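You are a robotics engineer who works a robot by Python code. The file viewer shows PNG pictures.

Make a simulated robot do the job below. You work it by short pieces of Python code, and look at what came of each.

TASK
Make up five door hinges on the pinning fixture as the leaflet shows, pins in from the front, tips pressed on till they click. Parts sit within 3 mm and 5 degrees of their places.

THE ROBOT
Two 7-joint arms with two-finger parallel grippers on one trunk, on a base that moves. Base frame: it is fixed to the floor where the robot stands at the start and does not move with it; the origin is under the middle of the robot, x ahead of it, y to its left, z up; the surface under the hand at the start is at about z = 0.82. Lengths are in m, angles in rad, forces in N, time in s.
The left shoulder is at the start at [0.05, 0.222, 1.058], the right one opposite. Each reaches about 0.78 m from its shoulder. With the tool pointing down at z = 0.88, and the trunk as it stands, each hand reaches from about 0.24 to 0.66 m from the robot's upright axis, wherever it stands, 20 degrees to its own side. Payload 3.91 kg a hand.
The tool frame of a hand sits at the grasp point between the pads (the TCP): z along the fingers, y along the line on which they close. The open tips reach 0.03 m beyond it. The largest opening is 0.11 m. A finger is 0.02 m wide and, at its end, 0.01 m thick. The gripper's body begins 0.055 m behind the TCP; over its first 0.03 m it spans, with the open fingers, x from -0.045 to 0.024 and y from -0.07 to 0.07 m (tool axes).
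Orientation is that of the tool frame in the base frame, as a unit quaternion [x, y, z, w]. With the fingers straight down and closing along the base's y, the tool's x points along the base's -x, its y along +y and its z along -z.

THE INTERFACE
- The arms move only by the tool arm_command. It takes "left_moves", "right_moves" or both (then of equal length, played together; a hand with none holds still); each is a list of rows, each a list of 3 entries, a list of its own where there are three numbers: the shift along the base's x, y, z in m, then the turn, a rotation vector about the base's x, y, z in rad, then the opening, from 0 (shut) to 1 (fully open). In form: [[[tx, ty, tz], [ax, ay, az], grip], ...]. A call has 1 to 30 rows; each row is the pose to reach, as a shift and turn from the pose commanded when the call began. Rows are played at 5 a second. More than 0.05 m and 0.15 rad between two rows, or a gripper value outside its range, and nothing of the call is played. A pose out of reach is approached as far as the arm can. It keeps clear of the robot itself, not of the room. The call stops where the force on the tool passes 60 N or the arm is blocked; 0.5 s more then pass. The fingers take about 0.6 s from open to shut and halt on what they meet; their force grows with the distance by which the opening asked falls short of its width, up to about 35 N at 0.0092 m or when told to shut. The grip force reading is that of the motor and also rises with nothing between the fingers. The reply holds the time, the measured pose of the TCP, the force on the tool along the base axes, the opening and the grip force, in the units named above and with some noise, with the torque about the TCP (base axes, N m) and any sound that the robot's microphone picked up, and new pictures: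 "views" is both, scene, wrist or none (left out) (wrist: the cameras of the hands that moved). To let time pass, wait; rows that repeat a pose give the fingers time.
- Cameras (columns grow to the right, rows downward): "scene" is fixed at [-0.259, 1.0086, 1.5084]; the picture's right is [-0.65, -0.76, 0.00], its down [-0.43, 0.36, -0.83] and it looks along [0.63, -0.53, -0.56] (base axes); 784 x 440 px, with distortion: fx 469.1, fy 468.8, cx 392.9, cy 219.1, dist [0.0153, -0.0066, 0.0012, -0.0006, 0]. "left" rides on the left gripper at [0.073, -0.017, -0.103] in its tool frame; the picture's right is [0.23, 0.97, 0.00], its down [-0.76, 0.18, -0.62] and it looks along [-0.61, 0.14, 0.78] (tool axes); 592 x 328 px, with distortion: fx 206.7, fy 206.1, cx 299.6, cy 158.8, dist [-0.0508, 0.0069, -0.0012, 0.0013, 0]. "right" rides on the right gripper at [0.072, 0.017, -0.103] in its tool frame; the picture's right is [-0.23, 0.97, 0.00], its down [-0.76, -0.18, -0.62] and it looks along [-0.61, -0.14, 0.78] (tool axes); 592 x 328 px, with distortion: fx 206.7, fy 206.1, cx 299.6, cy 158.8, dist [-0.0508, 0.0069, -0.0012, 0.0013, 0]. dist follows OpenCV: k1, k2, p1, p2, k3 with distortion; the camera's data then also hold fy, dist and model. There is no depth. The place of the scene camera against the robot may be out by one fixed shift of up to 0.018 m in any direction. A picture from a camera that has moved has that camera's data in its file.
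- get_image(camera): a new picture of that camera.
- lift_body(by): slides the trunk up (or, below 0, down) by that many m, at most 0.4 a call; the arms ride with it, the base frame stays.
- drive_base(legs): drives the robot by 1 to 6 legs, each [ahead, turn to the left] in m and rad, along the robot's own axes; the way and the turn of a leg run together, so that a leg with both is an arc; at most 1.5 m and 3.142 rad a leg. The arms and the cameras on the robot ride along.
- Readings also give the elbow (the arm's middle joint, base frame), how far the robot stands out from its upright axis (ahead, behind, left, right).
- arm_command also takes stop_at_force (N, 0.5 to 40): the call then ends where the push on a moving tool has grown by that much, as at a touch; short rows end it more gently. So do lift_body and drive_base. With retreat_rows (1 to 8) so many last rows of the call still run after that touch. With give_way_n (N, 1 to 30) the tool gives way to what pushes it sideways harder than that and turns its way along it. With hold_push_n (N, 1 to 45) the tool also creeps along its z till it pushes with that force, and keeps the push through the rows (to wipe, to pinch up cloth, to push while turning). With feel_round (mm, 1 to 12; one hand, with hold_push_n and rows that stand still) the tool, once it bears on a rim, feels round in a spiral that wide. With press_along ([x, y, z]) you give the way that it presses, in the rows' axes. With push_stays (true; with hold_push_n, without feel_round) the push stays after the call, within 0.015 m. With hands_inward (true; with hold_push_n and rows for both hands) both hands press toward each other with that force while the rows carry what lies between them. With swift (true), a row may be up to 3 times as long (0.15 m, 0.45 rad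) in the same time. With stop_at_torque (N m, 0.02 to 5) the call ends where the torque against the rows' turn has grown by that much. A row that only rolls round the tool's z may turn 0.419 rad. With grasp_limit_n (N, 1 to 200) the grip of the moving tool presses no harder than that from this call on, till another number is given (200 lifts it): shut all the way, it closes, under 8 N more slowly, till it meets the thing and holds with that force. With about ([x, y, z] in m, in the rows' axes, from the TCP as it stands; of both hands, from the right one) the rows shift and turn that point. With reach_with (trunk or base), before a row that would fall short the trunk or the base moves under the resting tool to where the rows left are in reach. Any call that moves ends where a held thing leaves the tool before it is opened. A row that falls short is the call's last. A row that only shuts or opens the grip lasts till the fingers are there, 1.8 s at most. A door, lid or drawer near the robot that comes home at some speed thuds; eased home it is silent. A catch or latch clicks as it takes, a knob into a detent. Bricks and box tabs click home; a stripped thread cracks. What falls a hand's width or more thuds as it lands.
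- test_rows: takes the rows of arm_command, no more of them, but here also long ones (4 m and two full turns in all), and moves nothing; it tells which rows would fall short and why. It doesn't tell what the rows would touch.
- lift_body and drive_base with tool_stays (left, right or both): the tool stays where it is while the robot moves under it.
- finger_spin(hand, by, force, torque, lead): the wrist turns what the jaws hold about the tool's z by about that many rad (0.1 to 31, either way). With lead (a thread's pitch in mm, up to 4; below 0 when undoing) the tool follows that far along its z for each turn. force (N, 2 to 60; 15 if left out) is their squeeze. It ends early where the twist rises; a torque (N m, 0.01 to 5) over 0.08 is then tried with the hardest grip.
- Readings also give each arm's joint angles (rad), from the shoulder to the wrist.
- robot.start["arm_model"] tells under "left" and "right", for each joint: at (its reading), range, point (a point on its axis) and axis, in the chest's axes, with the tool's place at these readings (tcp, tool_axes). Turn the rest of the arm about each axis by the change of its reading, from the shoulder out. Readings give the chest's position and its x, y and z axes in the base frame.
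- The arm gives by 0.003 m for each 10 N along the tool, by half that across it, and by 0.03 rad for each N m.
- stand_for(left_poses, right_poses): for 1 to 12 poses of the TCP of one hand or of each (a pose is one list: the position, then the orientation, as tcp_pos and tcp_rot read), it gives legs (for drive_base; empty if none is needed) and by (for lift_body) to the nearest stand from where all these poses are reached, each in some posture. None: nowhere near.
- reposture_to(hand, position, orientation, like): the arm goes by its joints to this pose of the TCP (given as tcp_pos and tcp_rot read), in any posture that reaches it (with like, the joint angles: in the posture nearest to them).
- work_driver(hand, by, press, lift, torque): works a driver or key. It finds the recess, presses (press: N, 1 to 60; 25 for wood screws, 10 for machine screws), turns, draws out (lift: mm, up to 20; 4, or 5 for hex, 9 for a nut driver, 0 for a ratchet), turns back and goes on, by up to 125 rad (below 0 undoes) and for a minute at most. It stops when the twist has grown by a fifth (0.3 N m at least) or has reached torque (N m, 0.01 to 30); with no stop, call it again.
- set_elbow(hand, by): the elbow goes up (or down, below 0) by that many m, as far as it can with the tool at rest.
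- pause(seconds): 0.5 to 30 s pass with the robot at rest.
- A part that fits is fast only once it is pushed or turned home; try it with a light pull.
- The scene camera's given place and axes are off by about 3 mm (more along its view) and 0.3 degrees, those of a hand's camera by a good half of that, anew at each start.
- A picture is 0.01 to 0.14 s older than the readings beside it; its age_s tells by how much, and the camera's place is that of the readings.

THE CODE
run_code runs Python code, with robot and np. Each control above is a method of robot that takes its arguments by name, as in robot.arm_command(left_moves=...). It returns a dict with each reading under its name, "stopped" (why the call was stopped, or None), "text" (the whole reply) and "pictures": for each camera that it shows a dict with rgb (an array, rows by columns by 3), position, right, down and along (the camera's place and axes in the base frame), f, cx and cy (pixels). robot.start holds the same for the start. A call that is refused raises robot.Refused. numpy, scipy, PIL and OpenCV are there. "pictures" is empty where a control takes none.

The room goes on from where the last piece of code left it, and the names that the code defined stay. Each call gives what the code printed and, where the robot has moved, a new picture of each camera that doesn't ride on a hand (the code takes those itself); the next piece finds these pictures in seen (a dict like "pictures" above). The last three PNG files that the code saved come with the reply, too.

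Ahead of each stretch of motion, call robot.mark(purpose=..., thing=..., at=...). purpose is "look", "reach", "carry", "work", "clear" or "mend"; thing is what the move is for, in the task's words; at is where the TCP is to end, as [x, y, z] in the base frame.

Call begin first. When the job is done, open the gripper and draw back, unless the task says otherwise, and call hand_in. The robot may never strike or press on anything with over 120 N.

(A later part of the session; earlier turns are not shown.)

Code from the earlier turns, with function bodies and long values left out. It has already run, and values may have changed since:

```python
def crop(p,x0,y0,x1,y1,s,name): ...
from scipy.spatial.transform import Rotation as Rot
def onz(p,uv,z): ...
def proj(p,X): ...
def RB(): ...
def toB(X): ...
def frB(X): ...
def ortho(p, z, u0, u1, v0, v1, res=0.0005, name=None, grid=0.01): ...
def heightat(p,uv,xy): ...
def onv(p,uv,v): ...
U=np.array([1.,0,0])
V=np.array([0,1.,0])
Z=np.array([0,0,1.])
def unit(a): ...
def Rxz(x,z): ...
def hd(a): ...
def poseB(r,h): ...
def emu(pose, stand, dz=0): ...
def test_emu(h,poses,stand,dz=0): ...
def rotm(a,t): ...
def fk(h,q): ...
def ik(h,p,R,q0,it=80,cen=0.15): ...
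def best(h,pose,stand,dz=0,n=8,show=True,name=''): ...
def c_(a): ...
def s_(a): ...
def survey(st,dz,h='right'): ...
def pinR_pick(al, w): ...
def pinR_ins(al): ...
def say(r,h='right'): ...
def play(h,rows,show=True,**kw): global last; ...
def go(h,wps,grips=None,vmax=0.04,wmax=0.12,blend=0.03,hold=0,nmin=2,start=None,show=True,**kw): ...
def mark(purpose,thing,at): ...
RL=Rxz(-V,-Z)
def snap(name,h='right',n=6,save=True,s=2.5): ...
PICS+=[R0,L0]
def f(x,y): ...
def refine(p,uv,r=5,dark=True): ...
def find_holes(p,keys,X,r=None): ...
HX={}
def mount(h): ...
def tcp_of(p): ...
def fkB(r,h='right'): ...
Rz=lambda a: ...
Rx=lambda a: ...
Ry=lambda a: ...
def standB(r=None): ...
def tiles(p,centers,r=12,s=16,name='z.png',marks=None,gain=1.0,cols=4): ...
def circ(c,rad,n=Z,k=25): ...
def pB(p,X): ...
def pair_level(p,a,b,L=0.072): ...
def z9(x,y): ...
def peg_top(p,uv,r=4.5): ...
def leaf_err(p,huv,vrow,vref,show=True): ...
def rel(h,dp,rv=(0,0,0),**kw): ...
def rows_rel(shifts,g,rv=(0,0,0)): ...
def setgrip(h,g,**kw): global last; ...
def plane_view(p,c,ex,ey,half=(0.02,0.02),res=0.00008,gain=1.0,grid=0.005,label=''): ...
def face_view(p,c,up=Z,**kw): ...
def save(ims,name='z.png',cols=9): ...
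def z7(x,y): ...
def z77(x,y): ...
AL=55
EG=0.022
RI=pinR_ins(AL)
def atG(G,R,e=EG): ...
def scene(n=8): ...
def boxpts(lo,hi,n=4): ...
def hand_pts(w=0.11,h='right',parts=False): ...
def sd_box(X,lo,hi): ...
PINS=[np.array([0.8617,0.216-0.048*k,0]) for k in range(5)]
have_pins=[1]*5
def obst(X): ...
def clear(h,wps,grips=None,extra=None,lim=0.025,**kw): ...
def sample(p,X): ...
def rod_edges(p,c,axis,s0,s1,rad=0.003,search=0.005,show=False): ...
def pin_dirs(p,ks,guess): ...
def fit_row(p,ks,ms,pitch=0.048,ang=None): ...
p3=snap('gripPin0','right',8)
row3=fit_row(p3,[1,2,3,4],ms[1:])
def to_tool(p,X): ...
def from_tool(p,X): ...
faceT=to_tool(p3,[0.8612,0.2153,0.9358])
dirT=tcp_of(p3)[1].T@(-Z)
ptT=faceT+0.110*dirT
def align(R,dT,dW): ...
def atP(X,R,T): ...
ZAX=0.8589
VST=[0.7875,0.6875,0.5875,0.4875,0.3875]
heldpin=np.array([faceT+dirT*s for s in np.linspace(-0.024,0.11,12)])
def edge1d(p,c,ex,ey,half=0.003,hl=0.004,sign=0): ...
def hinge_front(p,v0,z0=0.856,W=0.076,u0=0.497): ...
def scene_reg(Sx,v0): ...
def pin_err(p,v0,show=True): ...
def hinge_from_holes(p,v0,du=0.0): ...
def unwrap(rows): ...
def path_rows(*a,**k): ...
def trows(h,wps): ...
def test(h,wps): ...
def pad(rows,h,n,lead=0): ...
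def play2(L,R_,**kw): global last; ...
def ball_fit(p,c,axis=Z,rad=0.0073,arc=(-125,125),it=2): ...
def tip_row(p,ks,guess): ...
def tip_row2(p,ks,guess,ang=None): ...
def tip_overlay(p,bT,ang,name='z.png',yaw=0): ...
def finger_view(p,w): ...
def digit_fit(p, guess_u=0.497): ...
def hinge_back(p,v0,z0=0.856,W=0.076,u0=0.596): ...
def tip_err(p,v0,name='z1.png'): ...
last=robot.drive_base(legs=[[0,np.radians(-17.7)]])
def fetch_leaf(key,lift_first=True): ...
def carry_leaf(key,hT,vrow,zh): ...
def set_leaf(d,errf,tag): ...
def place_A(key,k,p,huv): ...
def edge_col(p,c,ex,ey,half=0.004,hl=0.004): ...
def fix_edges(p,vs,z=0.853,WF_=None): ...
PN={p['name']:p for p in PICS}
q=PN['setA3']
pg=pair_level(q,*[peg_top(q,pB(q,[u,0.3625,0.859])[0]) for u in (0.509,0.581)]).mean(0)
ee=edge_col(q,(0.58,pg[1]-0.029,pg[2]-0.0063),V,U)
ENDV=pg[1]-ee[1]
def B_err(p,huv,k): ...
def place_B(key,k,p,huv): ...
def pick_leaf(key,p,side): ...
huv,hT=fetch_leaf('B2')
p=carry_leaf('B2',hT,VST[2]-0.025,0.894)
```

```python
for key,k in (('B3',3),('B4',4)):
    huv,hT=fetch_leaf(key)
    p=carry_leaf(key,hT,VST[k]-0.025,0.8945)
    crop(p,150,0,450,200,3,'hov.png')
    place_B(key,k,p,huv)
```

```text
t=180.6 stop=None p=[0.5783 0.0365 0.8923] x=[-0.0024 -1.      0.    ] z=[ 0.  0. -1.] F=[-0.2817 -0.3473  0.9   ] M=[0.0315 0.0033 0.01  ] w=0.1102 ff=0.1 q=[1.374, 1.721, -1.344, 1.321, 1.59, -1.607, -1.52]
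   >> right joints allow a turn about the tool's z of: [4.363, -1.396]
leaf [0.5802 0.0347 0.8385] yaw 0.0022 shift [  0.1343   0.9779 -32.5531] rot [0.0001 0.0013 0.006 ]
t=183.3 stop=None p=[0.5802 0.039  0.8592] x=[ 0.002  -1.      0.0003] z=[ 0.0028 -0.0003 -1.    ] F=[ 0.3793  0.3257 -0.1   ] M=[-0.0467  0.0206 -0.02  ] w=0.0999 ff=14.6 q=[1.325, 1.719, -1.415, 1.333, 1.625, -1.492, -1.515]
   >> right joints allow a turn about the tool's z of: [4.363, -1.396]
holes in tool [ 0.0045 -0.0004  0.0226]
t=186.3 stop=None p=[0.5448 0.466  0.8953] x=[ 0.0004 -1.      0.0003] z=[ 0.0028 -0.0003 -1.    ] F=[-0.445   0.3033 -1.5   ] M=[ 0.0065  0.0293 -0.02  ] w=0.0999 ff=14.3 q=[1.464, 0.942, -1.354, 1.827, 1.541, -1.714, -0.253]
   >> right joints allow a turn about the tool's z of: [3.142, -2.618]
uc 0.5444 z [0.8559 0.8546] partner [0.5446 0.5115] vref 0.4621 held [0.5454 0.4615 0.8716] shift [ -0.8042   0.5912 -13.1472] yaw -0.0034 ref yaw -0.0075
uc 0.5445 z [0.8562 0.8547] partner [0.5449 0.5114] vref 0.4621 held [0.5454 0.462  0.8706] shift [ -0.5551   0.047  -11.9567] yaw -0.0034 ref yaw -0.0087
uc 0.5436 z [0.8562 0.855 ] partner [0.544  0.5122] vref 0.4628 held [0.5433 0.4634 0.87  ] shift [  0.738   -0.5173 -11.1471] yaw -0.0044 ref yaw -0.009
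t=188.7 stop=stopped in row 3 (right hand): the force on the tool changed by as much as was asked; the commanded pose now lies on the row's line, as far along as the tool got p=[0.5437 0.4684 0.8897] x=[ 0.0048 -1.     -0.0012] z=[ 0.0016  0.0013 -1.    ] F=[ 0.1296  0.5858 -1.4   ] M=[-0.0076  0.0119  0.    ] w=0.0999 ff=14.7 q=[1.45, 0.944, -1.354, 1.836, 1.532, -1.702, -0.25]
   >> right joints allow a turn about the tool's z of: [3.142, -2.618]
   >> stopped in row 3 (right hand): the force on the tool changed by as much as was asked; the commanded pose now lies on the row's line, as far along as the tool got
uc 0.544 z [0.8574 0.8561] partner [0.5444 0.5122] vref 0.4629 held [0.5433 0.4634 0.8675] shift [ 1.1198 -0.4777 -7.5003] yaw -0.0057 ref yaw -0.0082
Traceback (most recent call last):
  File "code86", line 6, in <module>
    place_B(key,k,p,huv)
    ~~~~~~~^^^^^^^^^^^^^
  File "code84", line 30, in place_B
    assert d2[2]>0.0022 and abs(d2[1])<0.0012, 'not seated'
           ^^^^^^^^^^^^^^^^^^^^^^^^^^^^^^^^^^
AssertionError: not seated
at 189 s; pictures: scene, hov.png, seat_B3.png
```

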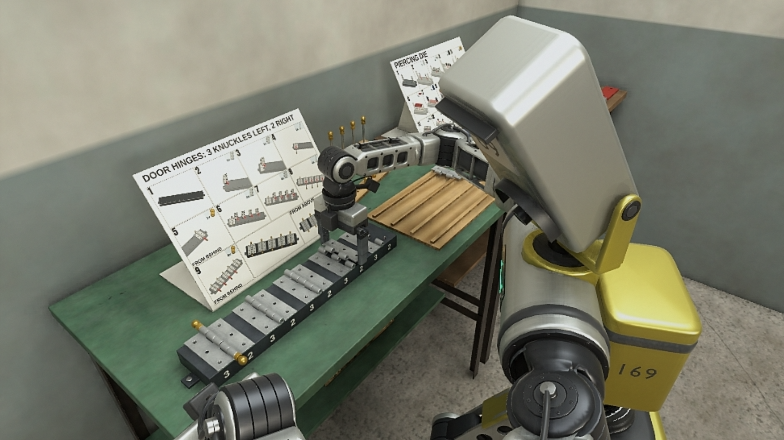

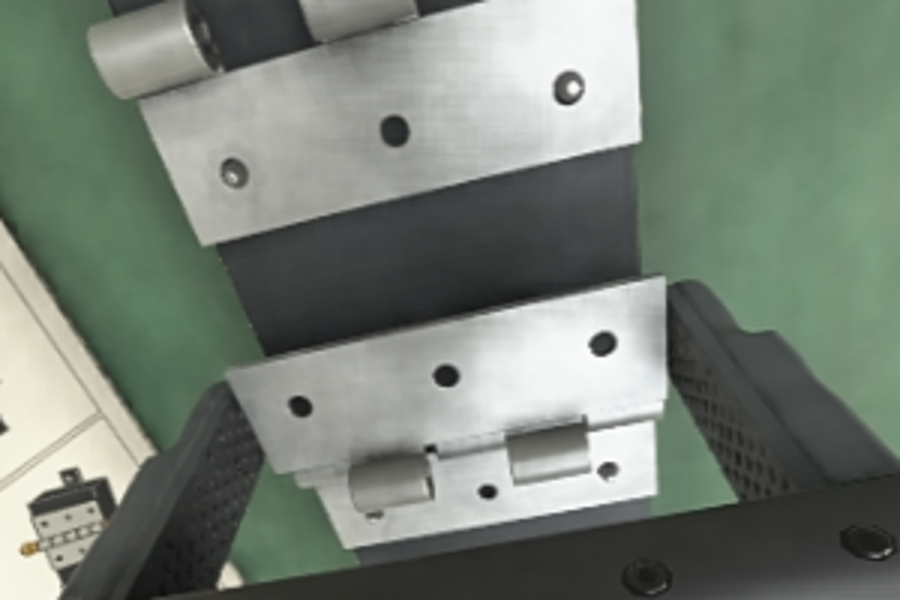

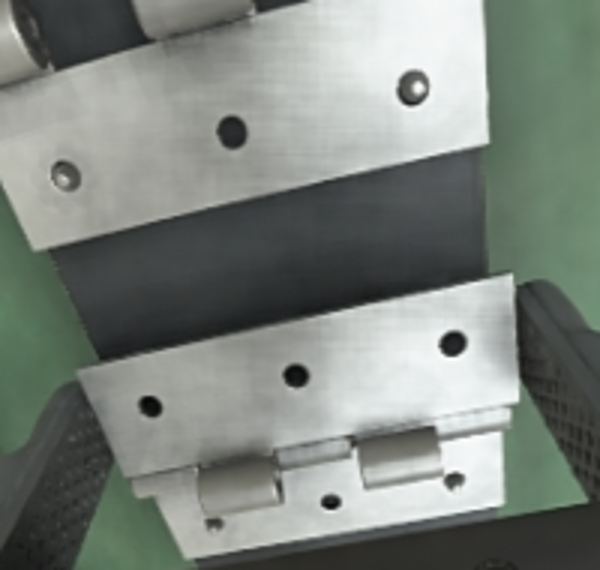

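```python
mark('mend','2-knuckle leaf',np.r_[poseB(last,'right')[0][:2]+[0.001,0],0.878])
play('right',rows_rel([(0.0005,-0.0002,0.001),(0.0009,-0.0003,0.001)],0.0))
p=snap('hov3B3','right',8,save=False); d,yaw=B_err(p,huv,3); crop(p,200,60,400,190,6,'z.png')
```

```text
t=189.2 stop=None p=[0.5461 0.4665 0.8904] x=[-0.0068 -1.     -0.0016] z=[-0.0012  0.0016 -1.    ] F=[ 0.6627 -1.1708 -1.2   ] M=[-0.0195  0.0043  0.02  ] w=0.0999 ff=14.6 q=[1.452, 0.944, -1.354, 1.827, 1.534, -1.703, -0.248]
   >> right joints allow a turn about the tool's z of: [3.142, -2.618]
uc 0.5462 z [0.8568 0.8556] partner [0.5466 0.5114] vref 0.4623 held [0.5474 0.4623 0.8677] shift [-0.8162 -0.0651 -8.2399] yaw 0.003 ref yaw -0.0106
at 189 s; pictures: scene, z.png
```

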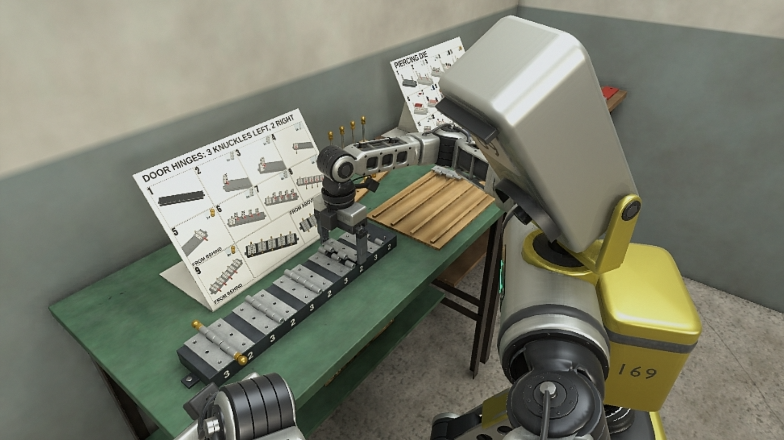

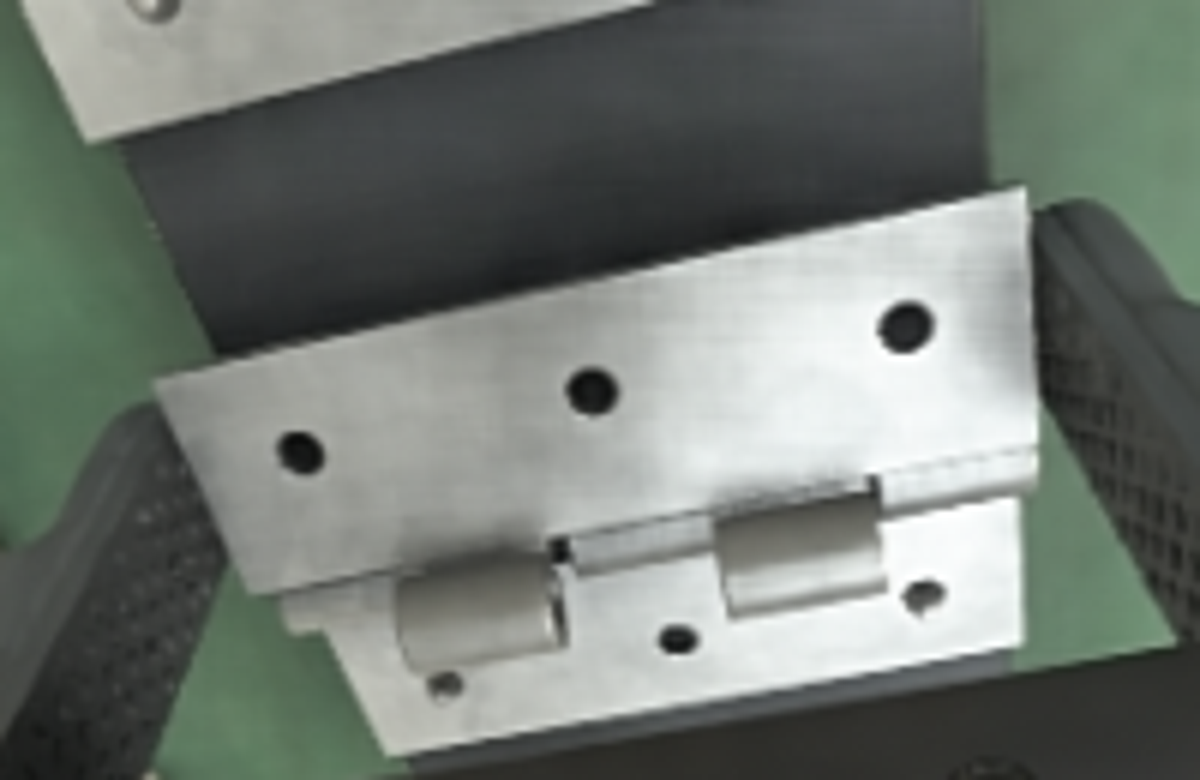

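```python
rows=rows_rel([(-0.0002,0,-0.0006),(-0.0004,0,-0.0012),(-0.0005,0,-0.002),(-0.0005,0,-0.003),(-0.0005,0,-0.005),(-0.0004,0,-0.008),(-0.0004,0,-0.011),(-0.0004,0,-0.0135)],0.0)
play('right',rows,stop_at_force=5)
p=snap('set2B3','right',8,save=False); d,yaw=B_err(p,huv,3); crop(p,200,60,400,190,6,'z.png')
```

```text
t=191.1 stop=None p=[0.5455 0.4662 0.88  ] x=[-0.0052 -1.     -0.001 ] z=[ 0.0044  0.0009 -1.    ] F=[-0.8675 -0.2177  3.1   ] M=[-0.1019 -0.0901  0.01  ] w=0.0999 ff=14.3 q=[1.429, 0.946, -1.361, 1.833, 1.513, -1.681, -0.248]
   >> right joints allow a turn about the tool's z of: [3.142, -2.618]
uc 0.5445 z [0.8556 0.8545] partner [0.5446 0.5123] vref 0.4627 held [0.545  0.4626 0.8555] shift [-0.3109  0.0937  2.7322] yaw -0.0008 ref yaw -0.0088
at 191 s; pictures: scene, z.png
```

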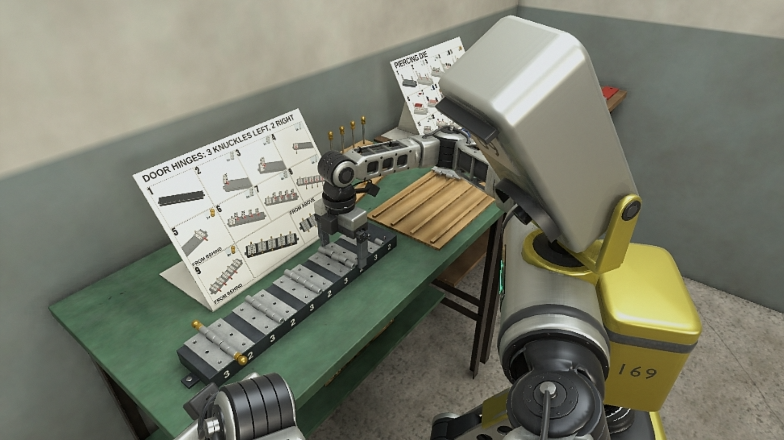

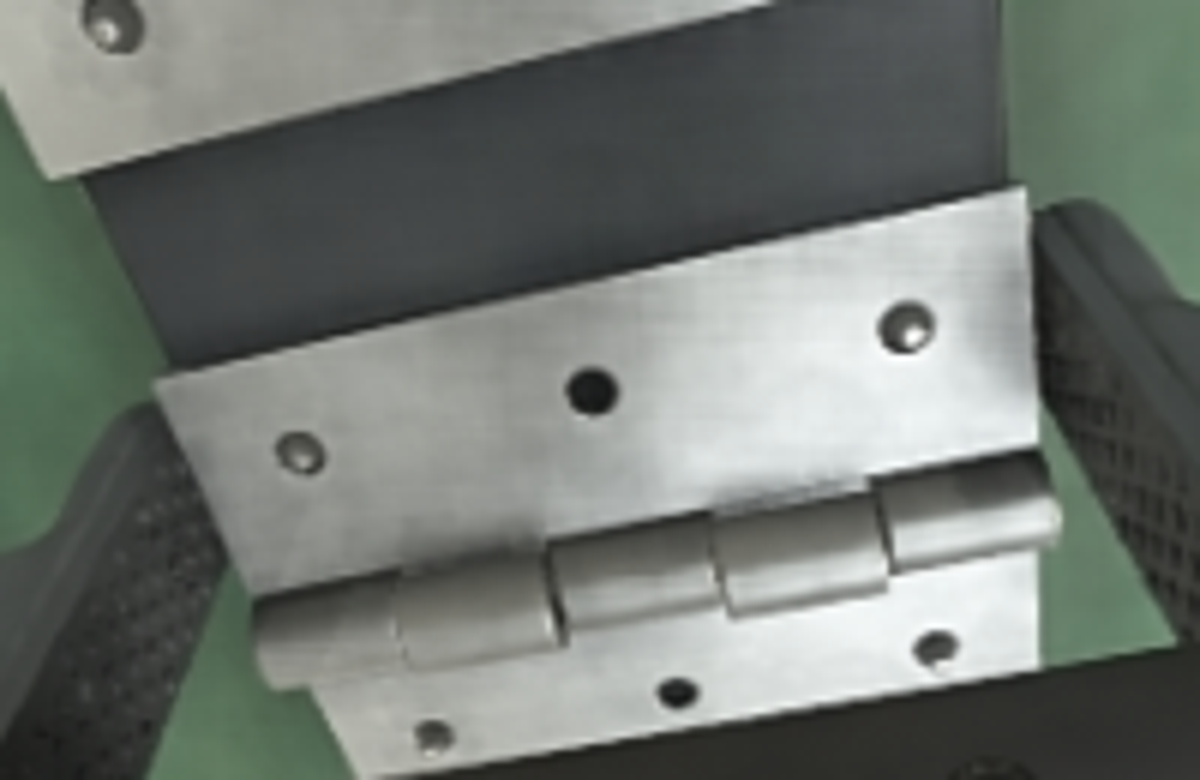

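```python
mark('clear','2-knuckle leaf',poseB(last,'right')[0]+[0,0,0.04]); setgrip('right',1.0)
p=snap('relB3','right',8,save=False); crop(p,200,60,400,190,6,'z.png')
```

```text
at 192 s; pictures: scene, z.png
```

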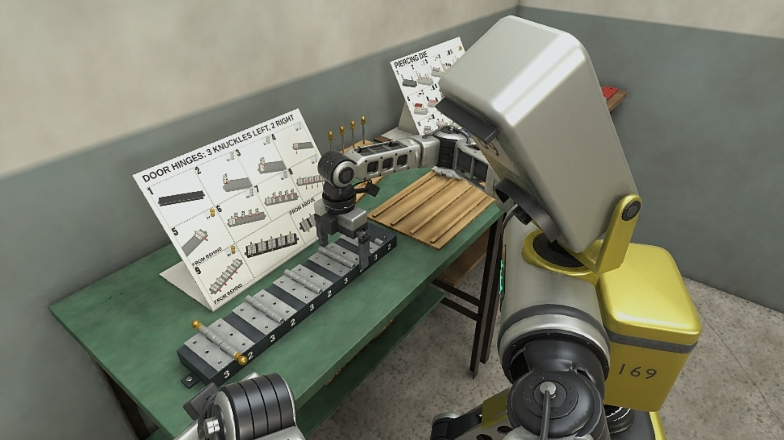

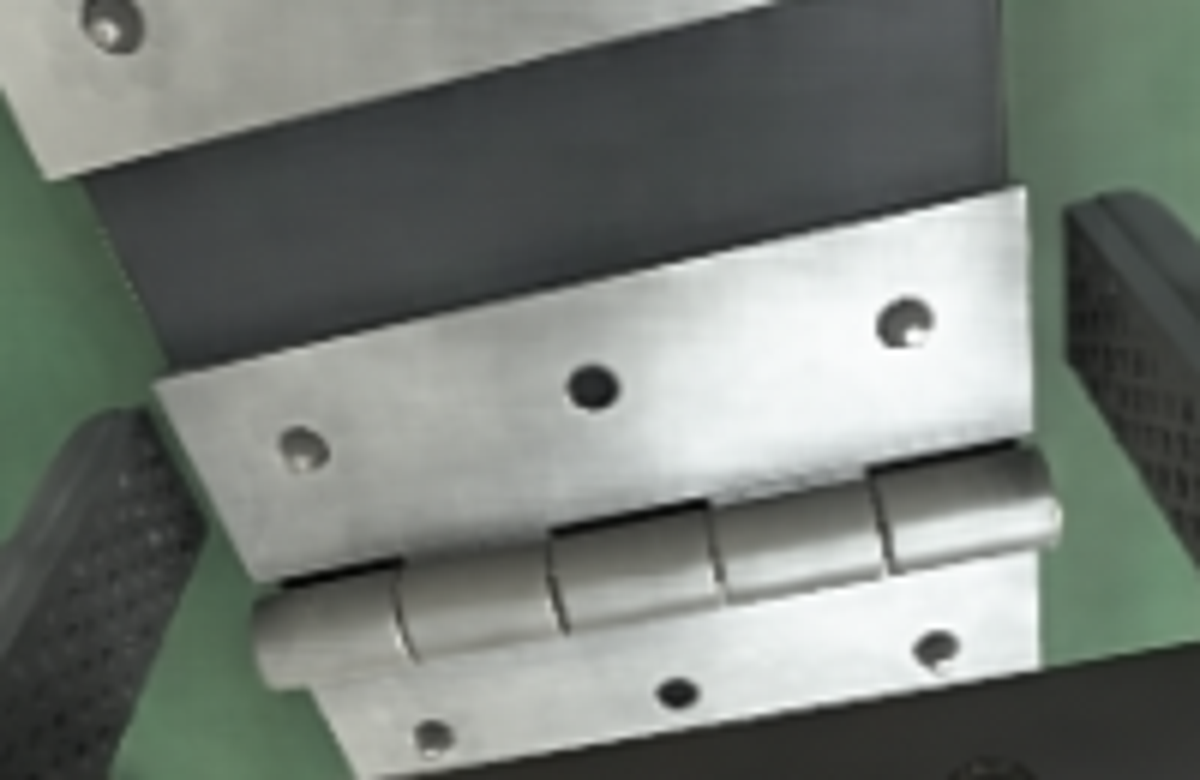

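```python
huv,hT=fetch_leaf('B4')
p=carry_leaf('B4',hT,VST[4]-0.025,0.895)
crop(p,150,0,450,200,4,'hov.png'); d,yaw=B_err(p,huv,4)
```

```text
t=195.5 stop=None p=[ 0.5777 -0.0278  0.8922] x=[ 0.0048 -1.      0.005 ] z=[-0.0062 -0.005  -1.    ] F=[-0.3361 -0.1305  0.2   ] M=[ 0.0076 -0.0119  0.01  ] w=0.1099 ff=0.1 q=[1.353, 1.684, -1.306, 1.045, 1.564, -1.632, -1.77]
   >> right joints allow a turn about the tool's z of: [4.712, -1.222]
leaf [ 0.5792 -0.033   0.8376] yaw 0.0012 shift [  1.5498  -1.828  -32.5099] rot [ 0.0019 -0.0074 -0.0042]
t=198.3 stop=None p=[ 0.5813 -0.0299  0.86  ] x=[ 0.0004 -1.      0.0025] z=[-0.0031 -0.0025 -1.    ] F=[1.0628 0.1745 0.    ] M=[ 0.001  0.051 -0.04 ] w=0.0999 ff=14.2 q=[1.299, 1.672, -1.386, 1.025, 1.637, -1.515, -1.775]
   >> right joints allow a turn about the tool's z of: [4.712, -1.222]
holes in tool [ 0.0027 -0.0003  0.0227]
t=201.4 stop=None p=[0.5461 0.3639 0.8951] x=[ 0.0004 -1.     -0.0019] z=[ 0.0087  0.0019 -1.    ] F=[-0.0432 -0.1953 -1.1   ] M=[-0.0434 -0.0109  0.01  ] w=0.0999 ff=14.3 q=[1.419, 1.269, -1.318, 1.946, 1.564, -1.684, -0.457]
   >> right joints allow a turn about the tool's z of: [3.316, -2.443]
uc 0.5439 z [0.857] partner [0.5445 0.4099] vref 0.3612 held [0.5457 0.3601 0.8723] shift [ -1.1778   1.0981 -12.112 ] yaw -0.006 ref yaw 0.0
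at 201 s; pictures: scene, hov.png
```

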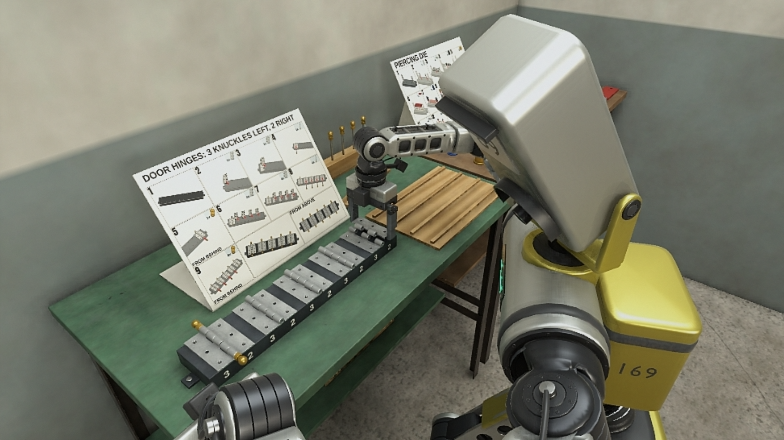

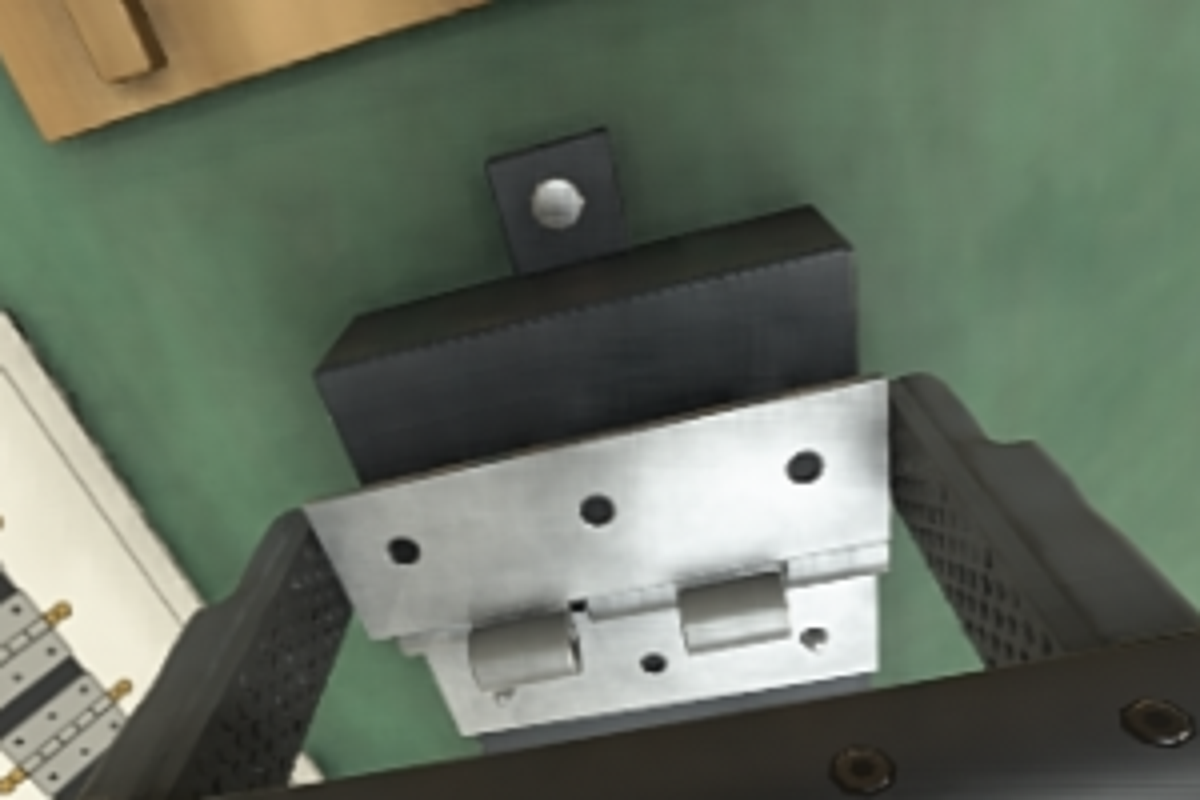

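```python
rel('right',[-0.001,0.0006,-0.001],vmax=0.008,show=False)
p=snap('hov2B4','right',8,save=False); d,yaw=B_err(p,huv,4)
```

```text
uc 0.5438 z [0.8572] partner [0.5441 0.4113] vref 0.3626 held [0.5444 0.3622 0.8721] shift [ -0.3846   0.3662 -11.7249] yaw -0.0084 ref yaw 0.0039
at 202 s; pictures: scene
```

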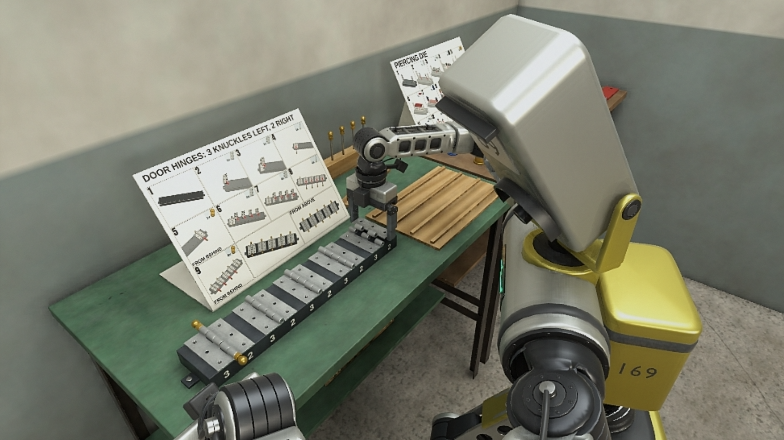

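```python
rows=rows_rel([(-0.00015,0,-0.003*k) for k in range(1,6)]+[(-0.00015,0,-0.0172)],0.0)
play('right',rows,stop_at_force=5)
p=snap('setB4','right',8,save=False); d,yaw=B_err(p,huv,4); crop(p,200,60,400,190,6,'z.png')
```

```text
t=203.5 stop=None p=[0.5436 0.3658 0.8793] x=[-0.0024 -1.     -0.0006] z=[ 0.0072  0.0006 -1.    ] F=[ 1.0956 -0.14    1.4   ] M=[-0.0435  0.0813 -0.12  ] w=0.0999 ff=14.9 q=[1.384, 1.269, -1.332, 1.955, 1.536, -1.646, -0.447]
   >> right joints allow a turn about the tool's z of: [3.316, -2.443]
uc 0.5447 z [0.8562] partner [0.5449 0.4119] vref 0.3624 held [0.5445 0.3626 0.8553] shift [ 0.4242 -0.2063  4.1435] yaw -0.0053 ref yaw -0.0002
at 204 s; pictures: scene, z.png
```

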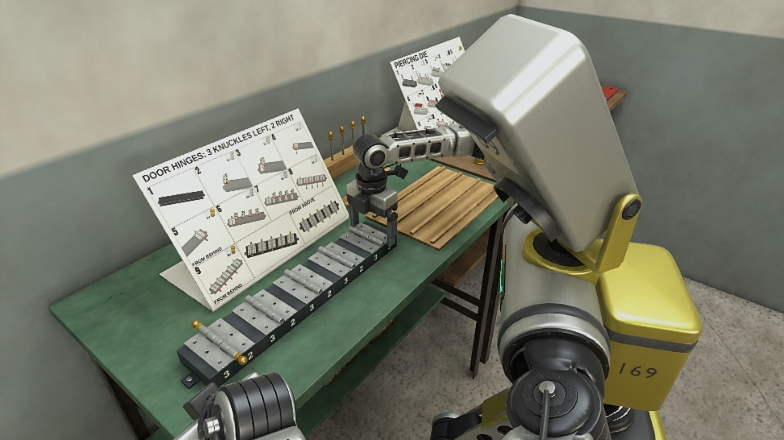

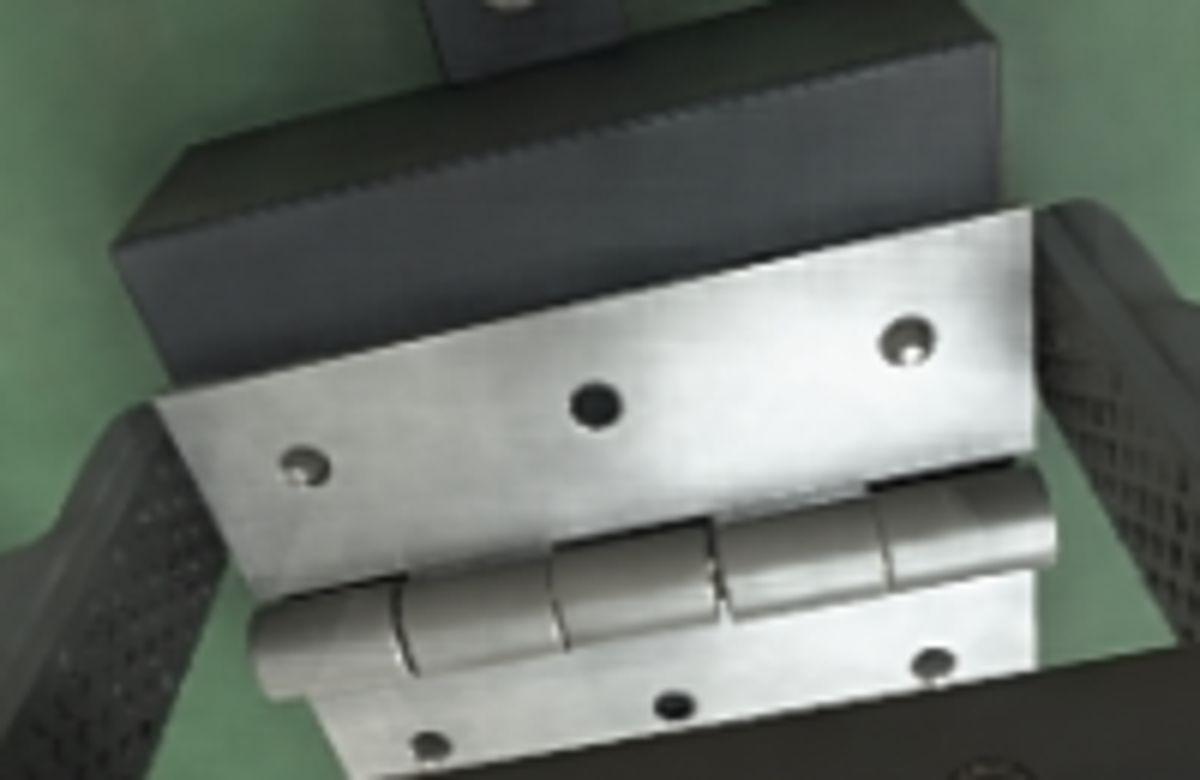

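```python
def hyp(w,dpsi=0,back=0,dz=0):
    st=standB(); c=np.r_[st[:2],0]; c2=c-back*hd(st[2]); Q=Rz(-dpsi)
    return [(Q@(np.array(p)-c2-[0,0,dz])+c,Q@R) for p,R in w]
def pin_path(j,k,wp,RI_=None):
    RI_=RI if RI_ is None else RI_
    RP_=pinR_pick(AL,wp); pn=np.r_[PINS[j][:2],0.895]
    a=[((0.60,0.25,0.95),Rot.from_matrix(np.array([Rz(-40)@RL,RP_])).mean().as_matrix()),atG(pn-0.045*hd(wp),RP_),atG(pn,RP_),atG(pn+[0,0,0.056],RP_)]
    b=[atG((0.70,max(PINS[j][1],0.14)+0.02,0.975),Rz(12)@pinR_pick(42,wp)),((0.52,0.5*(0.25+VST[k]),0.985),Rz(-10)@RL),atP((0.47,VST[k]-0.02,0.895),RI_,ptT),atP((0.488,VST[k],ZAX),RI_,ptT),atP((0.55,VST[k],ZAX),RI_,ptT)]
    return a,b
p0,_=poseB(last,'right'); up=[(p0+[0,0,0.05],RL)]
for j,k,wp in [(4,1,-15),(3,2,-10),(2,3,-5),(1,4,0)]:
    a,b=pin_path(j,k,wp); print(j,k); test('right',up+a+b)
for j,k,wp in [(2,3,-5),(1,4,0)]:
    a,b=pin_path(j,k,wp)
    for dpsi,back,dz in [(-15,0,0),(-25,0,0),(0,0.1,0),(0,0.15,0),(0,0,0.15)]:
        print(k,dpsi,back,dz,end=' '); test('right',up+a+b[:1]+hyp(b[1:],dpsi,back,dz))
```

```text
4 1
TEST: every row is in reach
3 2
TEST: every row is in reach
2 3
TEST: right hand would fall short: row 8, 9 (row 8: joint 4 at its end (1 is at the shoulder); short by 0.054 m and 0.541 rad; another posture of the arm reaches the last pose; with reach_with the robot looks for a place from which the rows are in reach)
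1 4
TEST: right hand would fall short: row 8, 9, 10 (row 8: joint 4 at its end (1 is at the shoulder); short by 0.073 m and 0.838 rad; the last pose is in reach with the trunk moved by 0.1 m; with reach_with the robot looks for a place from which the rows are in reach)
3 -15 0 0 TEST: every row is in reach
3 -25 0 0 TEST: every row is in reach
3 0 0.1 0 TEST: every row is in reach
3 0 0.15 0 TEST: every row is in reach
3 0 0 0.15 TEST: every row is in reach
4 -15 0 0 TEST: right hand would fall short: row 8, 9 (row 8: joint 4 at its end (1 is at the shoulder); short by 0.038 m and 0.419 rad; another posture of the arm reaches the last pose; with reach_with the robot looks for a place from which the rows are in reach)
4 -25 0 0 TEST: right hand would fall short: row 8 (row 8: joint 4 at its end (1 is at the shoulder); short by 0.011 m and 0.122 rad; another posture of the arm reaches the last pose; with reach_with the robot looks for a place from which the rows are in reach)
4 0 0.1 0 TEST: right hand would fall short: row 8 (row 8: joint 4 at its end (1 is at the shoulder); short by 0.01 m and 0.105 rad; another posture of the arm reaches the last pose; with reach_with the robot looks for a place from which the rows are in reach)
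4 0 0.15 0 TEST: every row is in reach
4 0 0 0.15 TEST: right hand would fall short: row 8, 9 (row 8: joint 4 at its end (1 is at the shoulder); short by 0.064 m and 0.733 rad; another posture of the arm reaches the last pose; with reach_with the robot looks for a place from which the rows are in reach)
at 204 s; pictures: scene
```

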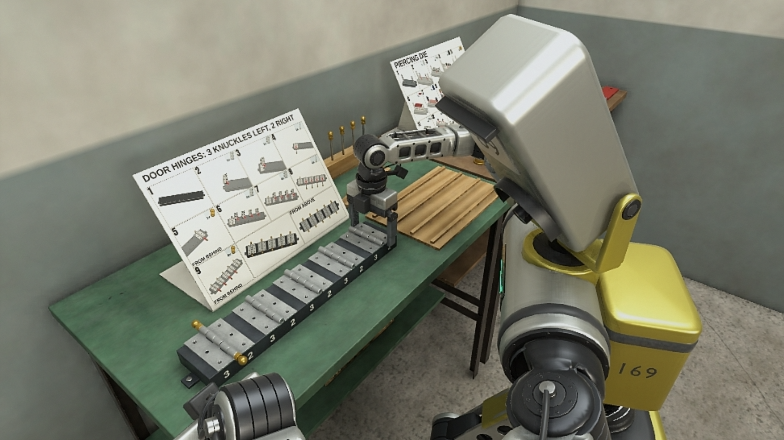

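```python
def to_pin(j,wp,w0,g0):
    RP_=pinR_pick(AL,wp); pn=np.r_[PINS[j][:2],0.895]
    w=w0+[atG(pn-0.03*hd(wp),RP_)]; gs=g0+[0.25]
    clear('right',w,gs,vmax=0.045,wmax=0.135,lim=0.015); test('right',w+[atG(pn,RP_)])
    mark('reach','pin',atG(pn,RP_)[0])
    go('right',w,gs,vmax=0.045,wmax=0.135)
    return snap('prePin%d'%j,'right',8)
mark('clear','2-knuckle leaf',poseB(last,'right')[0]+[0,0,0.05]); setgrip('right',1.0)
p=snap('relB4','right',6,save=False); crop(p,200,60,400,190,4,'z.png')
p0,_=poseB(last,'right')
RP_=pinR_pick(AL,-15)
pp=to_pin(4,-15,[(p0+[0,0,0.05],RL),((0.62,0.20,0.95),Rot.from_matrix(np.array([Rz(-65)@RL,RP_])).mean().as_matrix())],[1,0.4])
```

```text
21 rows; near: {('finger', 'fixture'): (np.float64(0.0035), 0), ('finger', 'pin3'): (np.float64(0.0138), 19), ('finger', 'block'): (np.float64(0.0132), 20), ('finger', 'pin4'): (np.float64(0.0127), 20)}
TEST: every row is in reach
t=208.8 stop=None p=[0.8177 0.0334 0.9078] x=[-0.5546  0.1505 -0.8184] z=[ 0.7898 -0.2146 -0.5747] F=[ 0.0424  1.1172 -0.2   ] M=[0.0184 0.0369 0.02  ] w=0.0299 ff=0.1 q=[1.281, 1.358, -1.358, 0.911, 1.175, -0.571, 0.482]
   >> right joints allow a turn about the tool's z of: [2.443, -3.491]
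at 209 s; pictures: scene, z.png, right_cam.png
```

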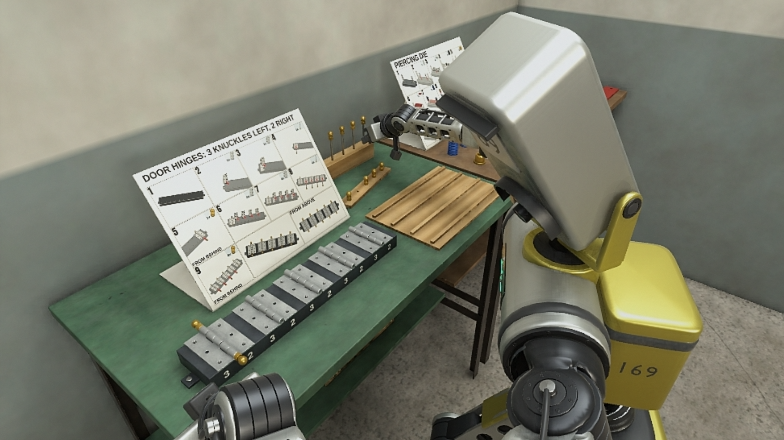

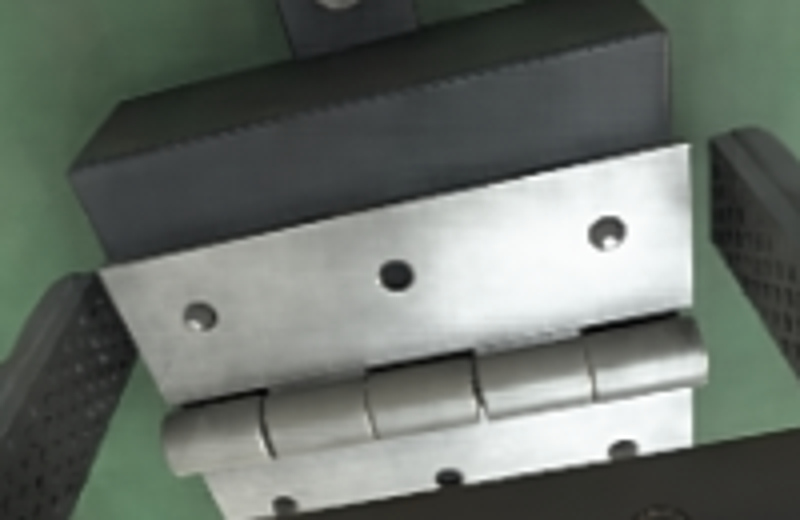

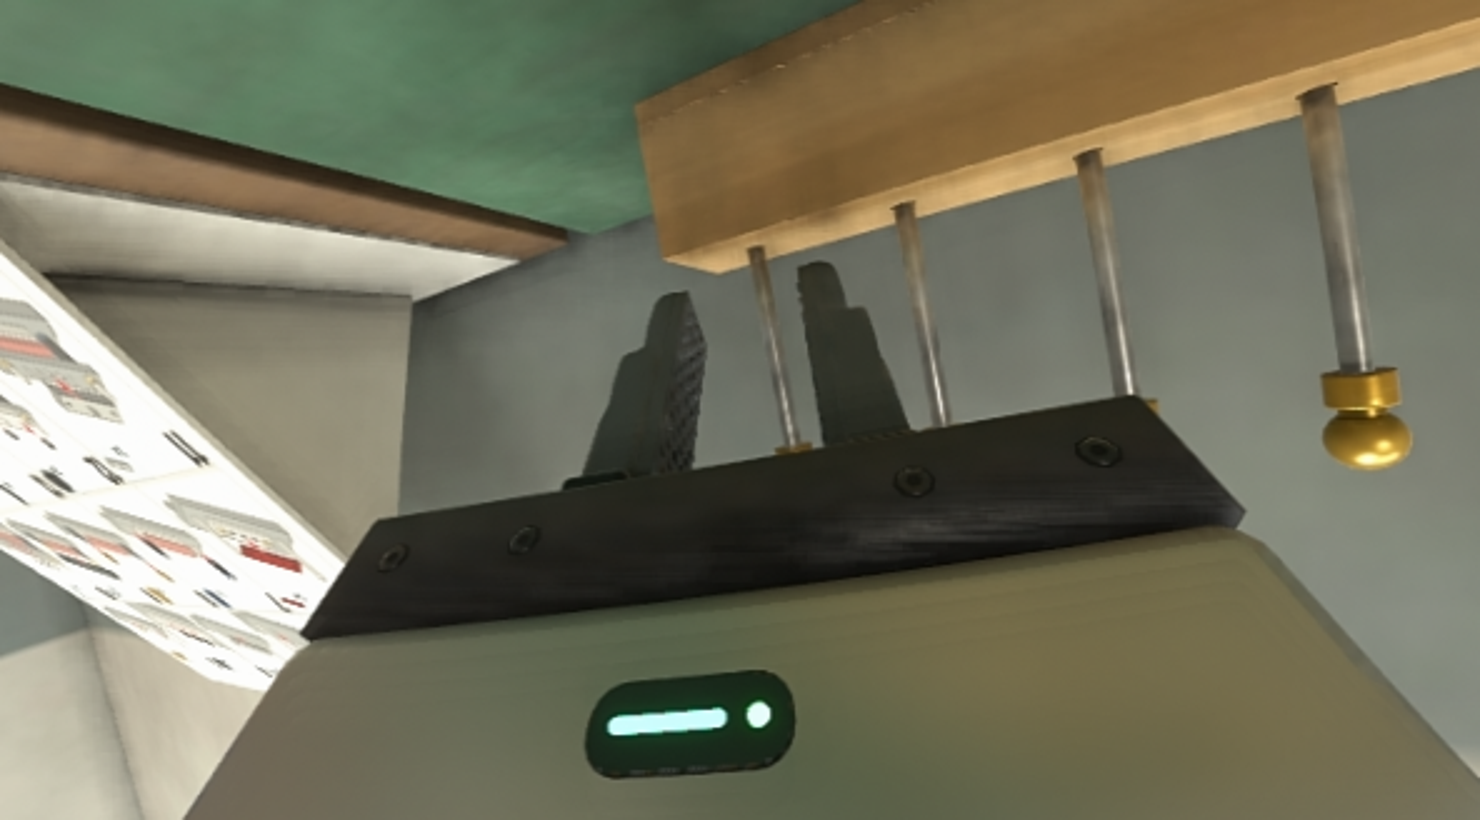

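```python
def hole_c(p,c,z):
    w=plane_view(p,np.r_[c[:2],z],V,U,half=(0.007,0.014),res=0.0002,grid=0).astype(float).mean(2)
    bg=np.median(w); a=np.clip((bg-w)/(bg-w.min())-0.4,0,1); yy,xx=np.mgrid[:w.shape[0],:w.shape[1]]
    return np.r_[c[:2],z]+V*((a*xx).sum()/a.sum()*0.0002-0.007)+U*(0.014-(a*yy).sum()/a.sum()*0.0002)
def block_edge(p,row,vs):
    return np.mean([edge1d(p,(row[0]-0.020,v,0.868),Z,V,half=0.0028,hl=0.006,sign=1)[2] for v in vs])
def pin_row(p,skip=(),ang=-0.001):
    ks=[];ms=[]
    for k in range(5):
        uv=pB(p,PINS[k]+[0,0,0.872])[0]
        if k in skip or not(12<uv[0]<580 and 8<uv[1]<300): continue
        if have_pins[k]:
            m,w,off=rod_edges(p,np.r_[PINS[k][:2],0],Z,0.872,0.878,search=0.004)
            if not 0.005<w<0.0066: continue
        else: m=hole_c(p,PINS[k],0.868)
        ks.append(k);ms.append(m)
    print('used',ks,end=' '); row=fit_row(p,ks,np.array(ms),ang=ang); row[2]=ang
    return row,[np.r_[row[:2]+k*0.048*np.array([np.sin(ang),-np.cos(ang)]),0] for k in range(5)]
r3,_=(row3,None); BE0=block_edge(p3,row3,[0.14,0.095]); print('block edge',BE0,'face above',0.9358-BE0)
FACEUP=0.9358-BE0
GT=np.array([0,-0.0004,EG])
def take_pin(j,pp):
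    global faceT,dirT,ptT,heldpin
    row,PP=pin_row(pp); vs=[PP[j][1]+dv for dv in (0.024,0.07) ] if j>1 else [PP[j][1]-0.024,PP[j][1]+0.03]
    be=block_edge(pp,row,vs); G=from_tool(pp,GT)
    d=np.r_[PP[j][:2],be+FACEUP-0.0412]-G; print('block',be,'shift',d*1000); assert 0.02<d[0]<0.04 and abs(d[2])<0.006
    r=rel('right',d,vmax=0.016,stop_at_force=6,show=False); assert not r['stopped']
    p2=snap('atPin%d'%j,'right',8,save=False); row,PP=pin_row(p2); tp,Rt=tcp_of(p2)
    e=(np.r_[PP[j][:2],0]-from_tool(p2,GT))@Rt[:,1]; print('lateral',e*1000); assert abs(e)<0.004
    sh=Rt[:,1]*e*0.7 if abs(e)>0.0005 else np.zeros(3)
    play('right',rows_rel([sh],0.12)+rows_rel([sh]*3,0.0),grasp_limit_n=200); assert 0.003<last['right_width']<0.0065
    p3=snap('gripPin%d'%j,'right',8,save=False); row,PP=pin_row(p3,skip=(j,) if sum(have_pins)>2 else ()); be=block_edge(p3,row,vs)
    faceT=to_tool(p3,np.r_[PP[j][:2],be+FACEUP]); dirT=tcp_of(p3)[1].T@(-Z); ptT=faceT+0.110*dirT; print('faceT',faceT,'dirT',dirT,'ptT',ptT)
    heldpin=np.array([faceT+dirT*s for s in np.linspace(-0.024,0.11,12)]); have_pins[j]=0
def lift_pin(j,k):
    mark('carry','pin',atP((0.546,VST[k],ZAX),RI,ptT)[0])
    rel('right',(0,0,0.056),vmax=0.014)
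    p4=snap('liftPin%d'%j,'right',8,save=False)
    c=from_tool(p4,ptT); dW=tcp_of(p4)[1]@dirT
    save([plane_view(p4,c,np.cross(dW,unit(toB(p4['position'])-c))*-1,-dW,half=(0.012,0.02),res=0.00006,grid=0.002,gain=1.5)],'pt.png')
take_pin(4,pp); lift_pin(4,1)
```

```text
block edge 0.868509707616913 face above 0.06729029238308692
used [1, 2, 3, 4] row [0.8621 0.2151 0.    ] res mm [-0.0307  0.0139  0.0546 -0.0434  0.    ]
block 0.8698417975168768 shift [26.6598 -3.737  -1.8604]
used [1, 2, 3, 4] row [0.862  0.2157 0.    ] res mm [-0.0834  0.07    0.0761 -0.0791  0.    ]
lateral -2.9989899126291744
t=211.6 stop=None p=[0.8437 0.0291 0.9083] x=[-0.5551  0.1489 -0.8184] z=[ 0.7911 -0.2094 -0.5747] F=[ 0.2161  0.9764 -0.4   ] M=[ 0.0369 -0.0184  0.02  ] w=0.0047 ff=35.0 q=[1.307, 1.204, -1.307, 0.63, 1.318, -0.557, 0.227]
   >> right joints allow a turn about the tool's z of: [2.793, -3.316]
used [1, 2, 3] row [0.8609 0.216  0.    ] res mm [-0.0159  0.0278 -0.0133  0.    ]
faceT [-0.0333  0.0002 -0.0013] dirT [ 0.8184 -0.0018  0.5747] ptT [ 0.0567 -0.      0.0619]
t=213.3 stop=None p=[0.8402 0.0294 0.9623] x=[-0.5548  0.1497 -0.8184] z=[ 0.7905 -0.212  -0.5747] F=[ 0.9652  0.1961 -0.7   ] M=[-0.0033  0.0315  0.    ] w=0.0047 ff=35.5 q=[1.438, 1.229, -1.272, 0.672, 1.234, -0.696, 0.213]
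   >> right joints allow a turn about the tool's z of: [2.793, -3.142]
at 213 s; pictures: scene, pt.png
```

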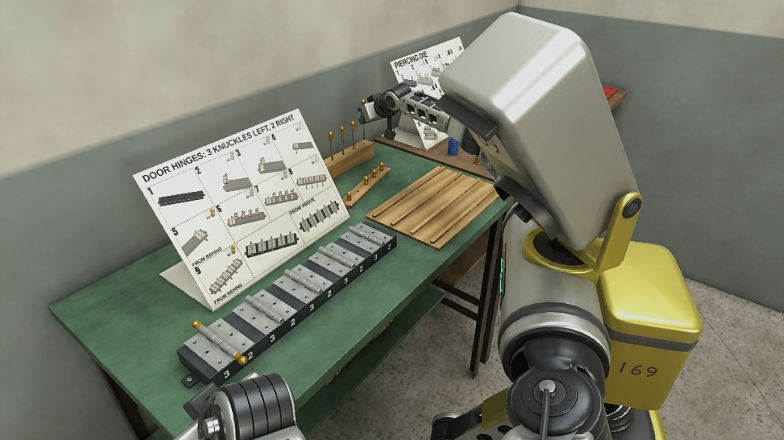

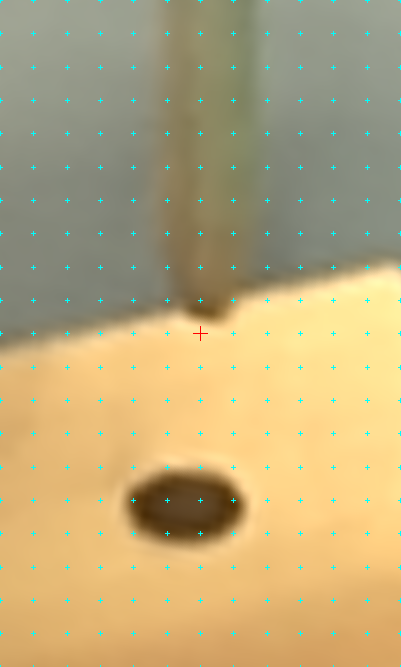

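```python
PN={p['name']:p for p in PICS}
q=PN['gripPin4']; have_pins[4]=1; row,PP=pin_row(q,skip=(4,)); have_pins[4]=0
print([block_edge(q,row,[v]) for v in (0.047,0.095,0.14)],[block_edge(p3,row3,[v]) for v in (0.19,0.14,0.095,0.047)])
save([plane_view(q,PP[k]+[0,0,0.90],-V,Z,half=(0.014,0.045),res=0.000125,grid=0.005) for k in range(1,5)])
q4=PN['liftPin4']; row4,PP4=pin_row(q4); print(from_tool(q4,ptT),PP4[4])
```

```text
used [1, 2, 3] row [0.8609 0.216  0.    ] res mm [-0.0159  0.0278 -0.0133  0.    ]
[np.float64(0.8687412703389326), np.float64(0.8687441814472487), np.float64(0.8686674391583777)] [np.float64(0.8683043296639026), np.float64(0.8684601389924808), np.float64(0.8685592762413454), np.float64(0.8686357897322605)]
used [4] row [0.8611 0.2162 0.    ] res mm [-0.  0.]
[0.8601 0.0235 0.8813] [0.8609 0.0242 0.    ]
at 213 s; pictures: z.png
```

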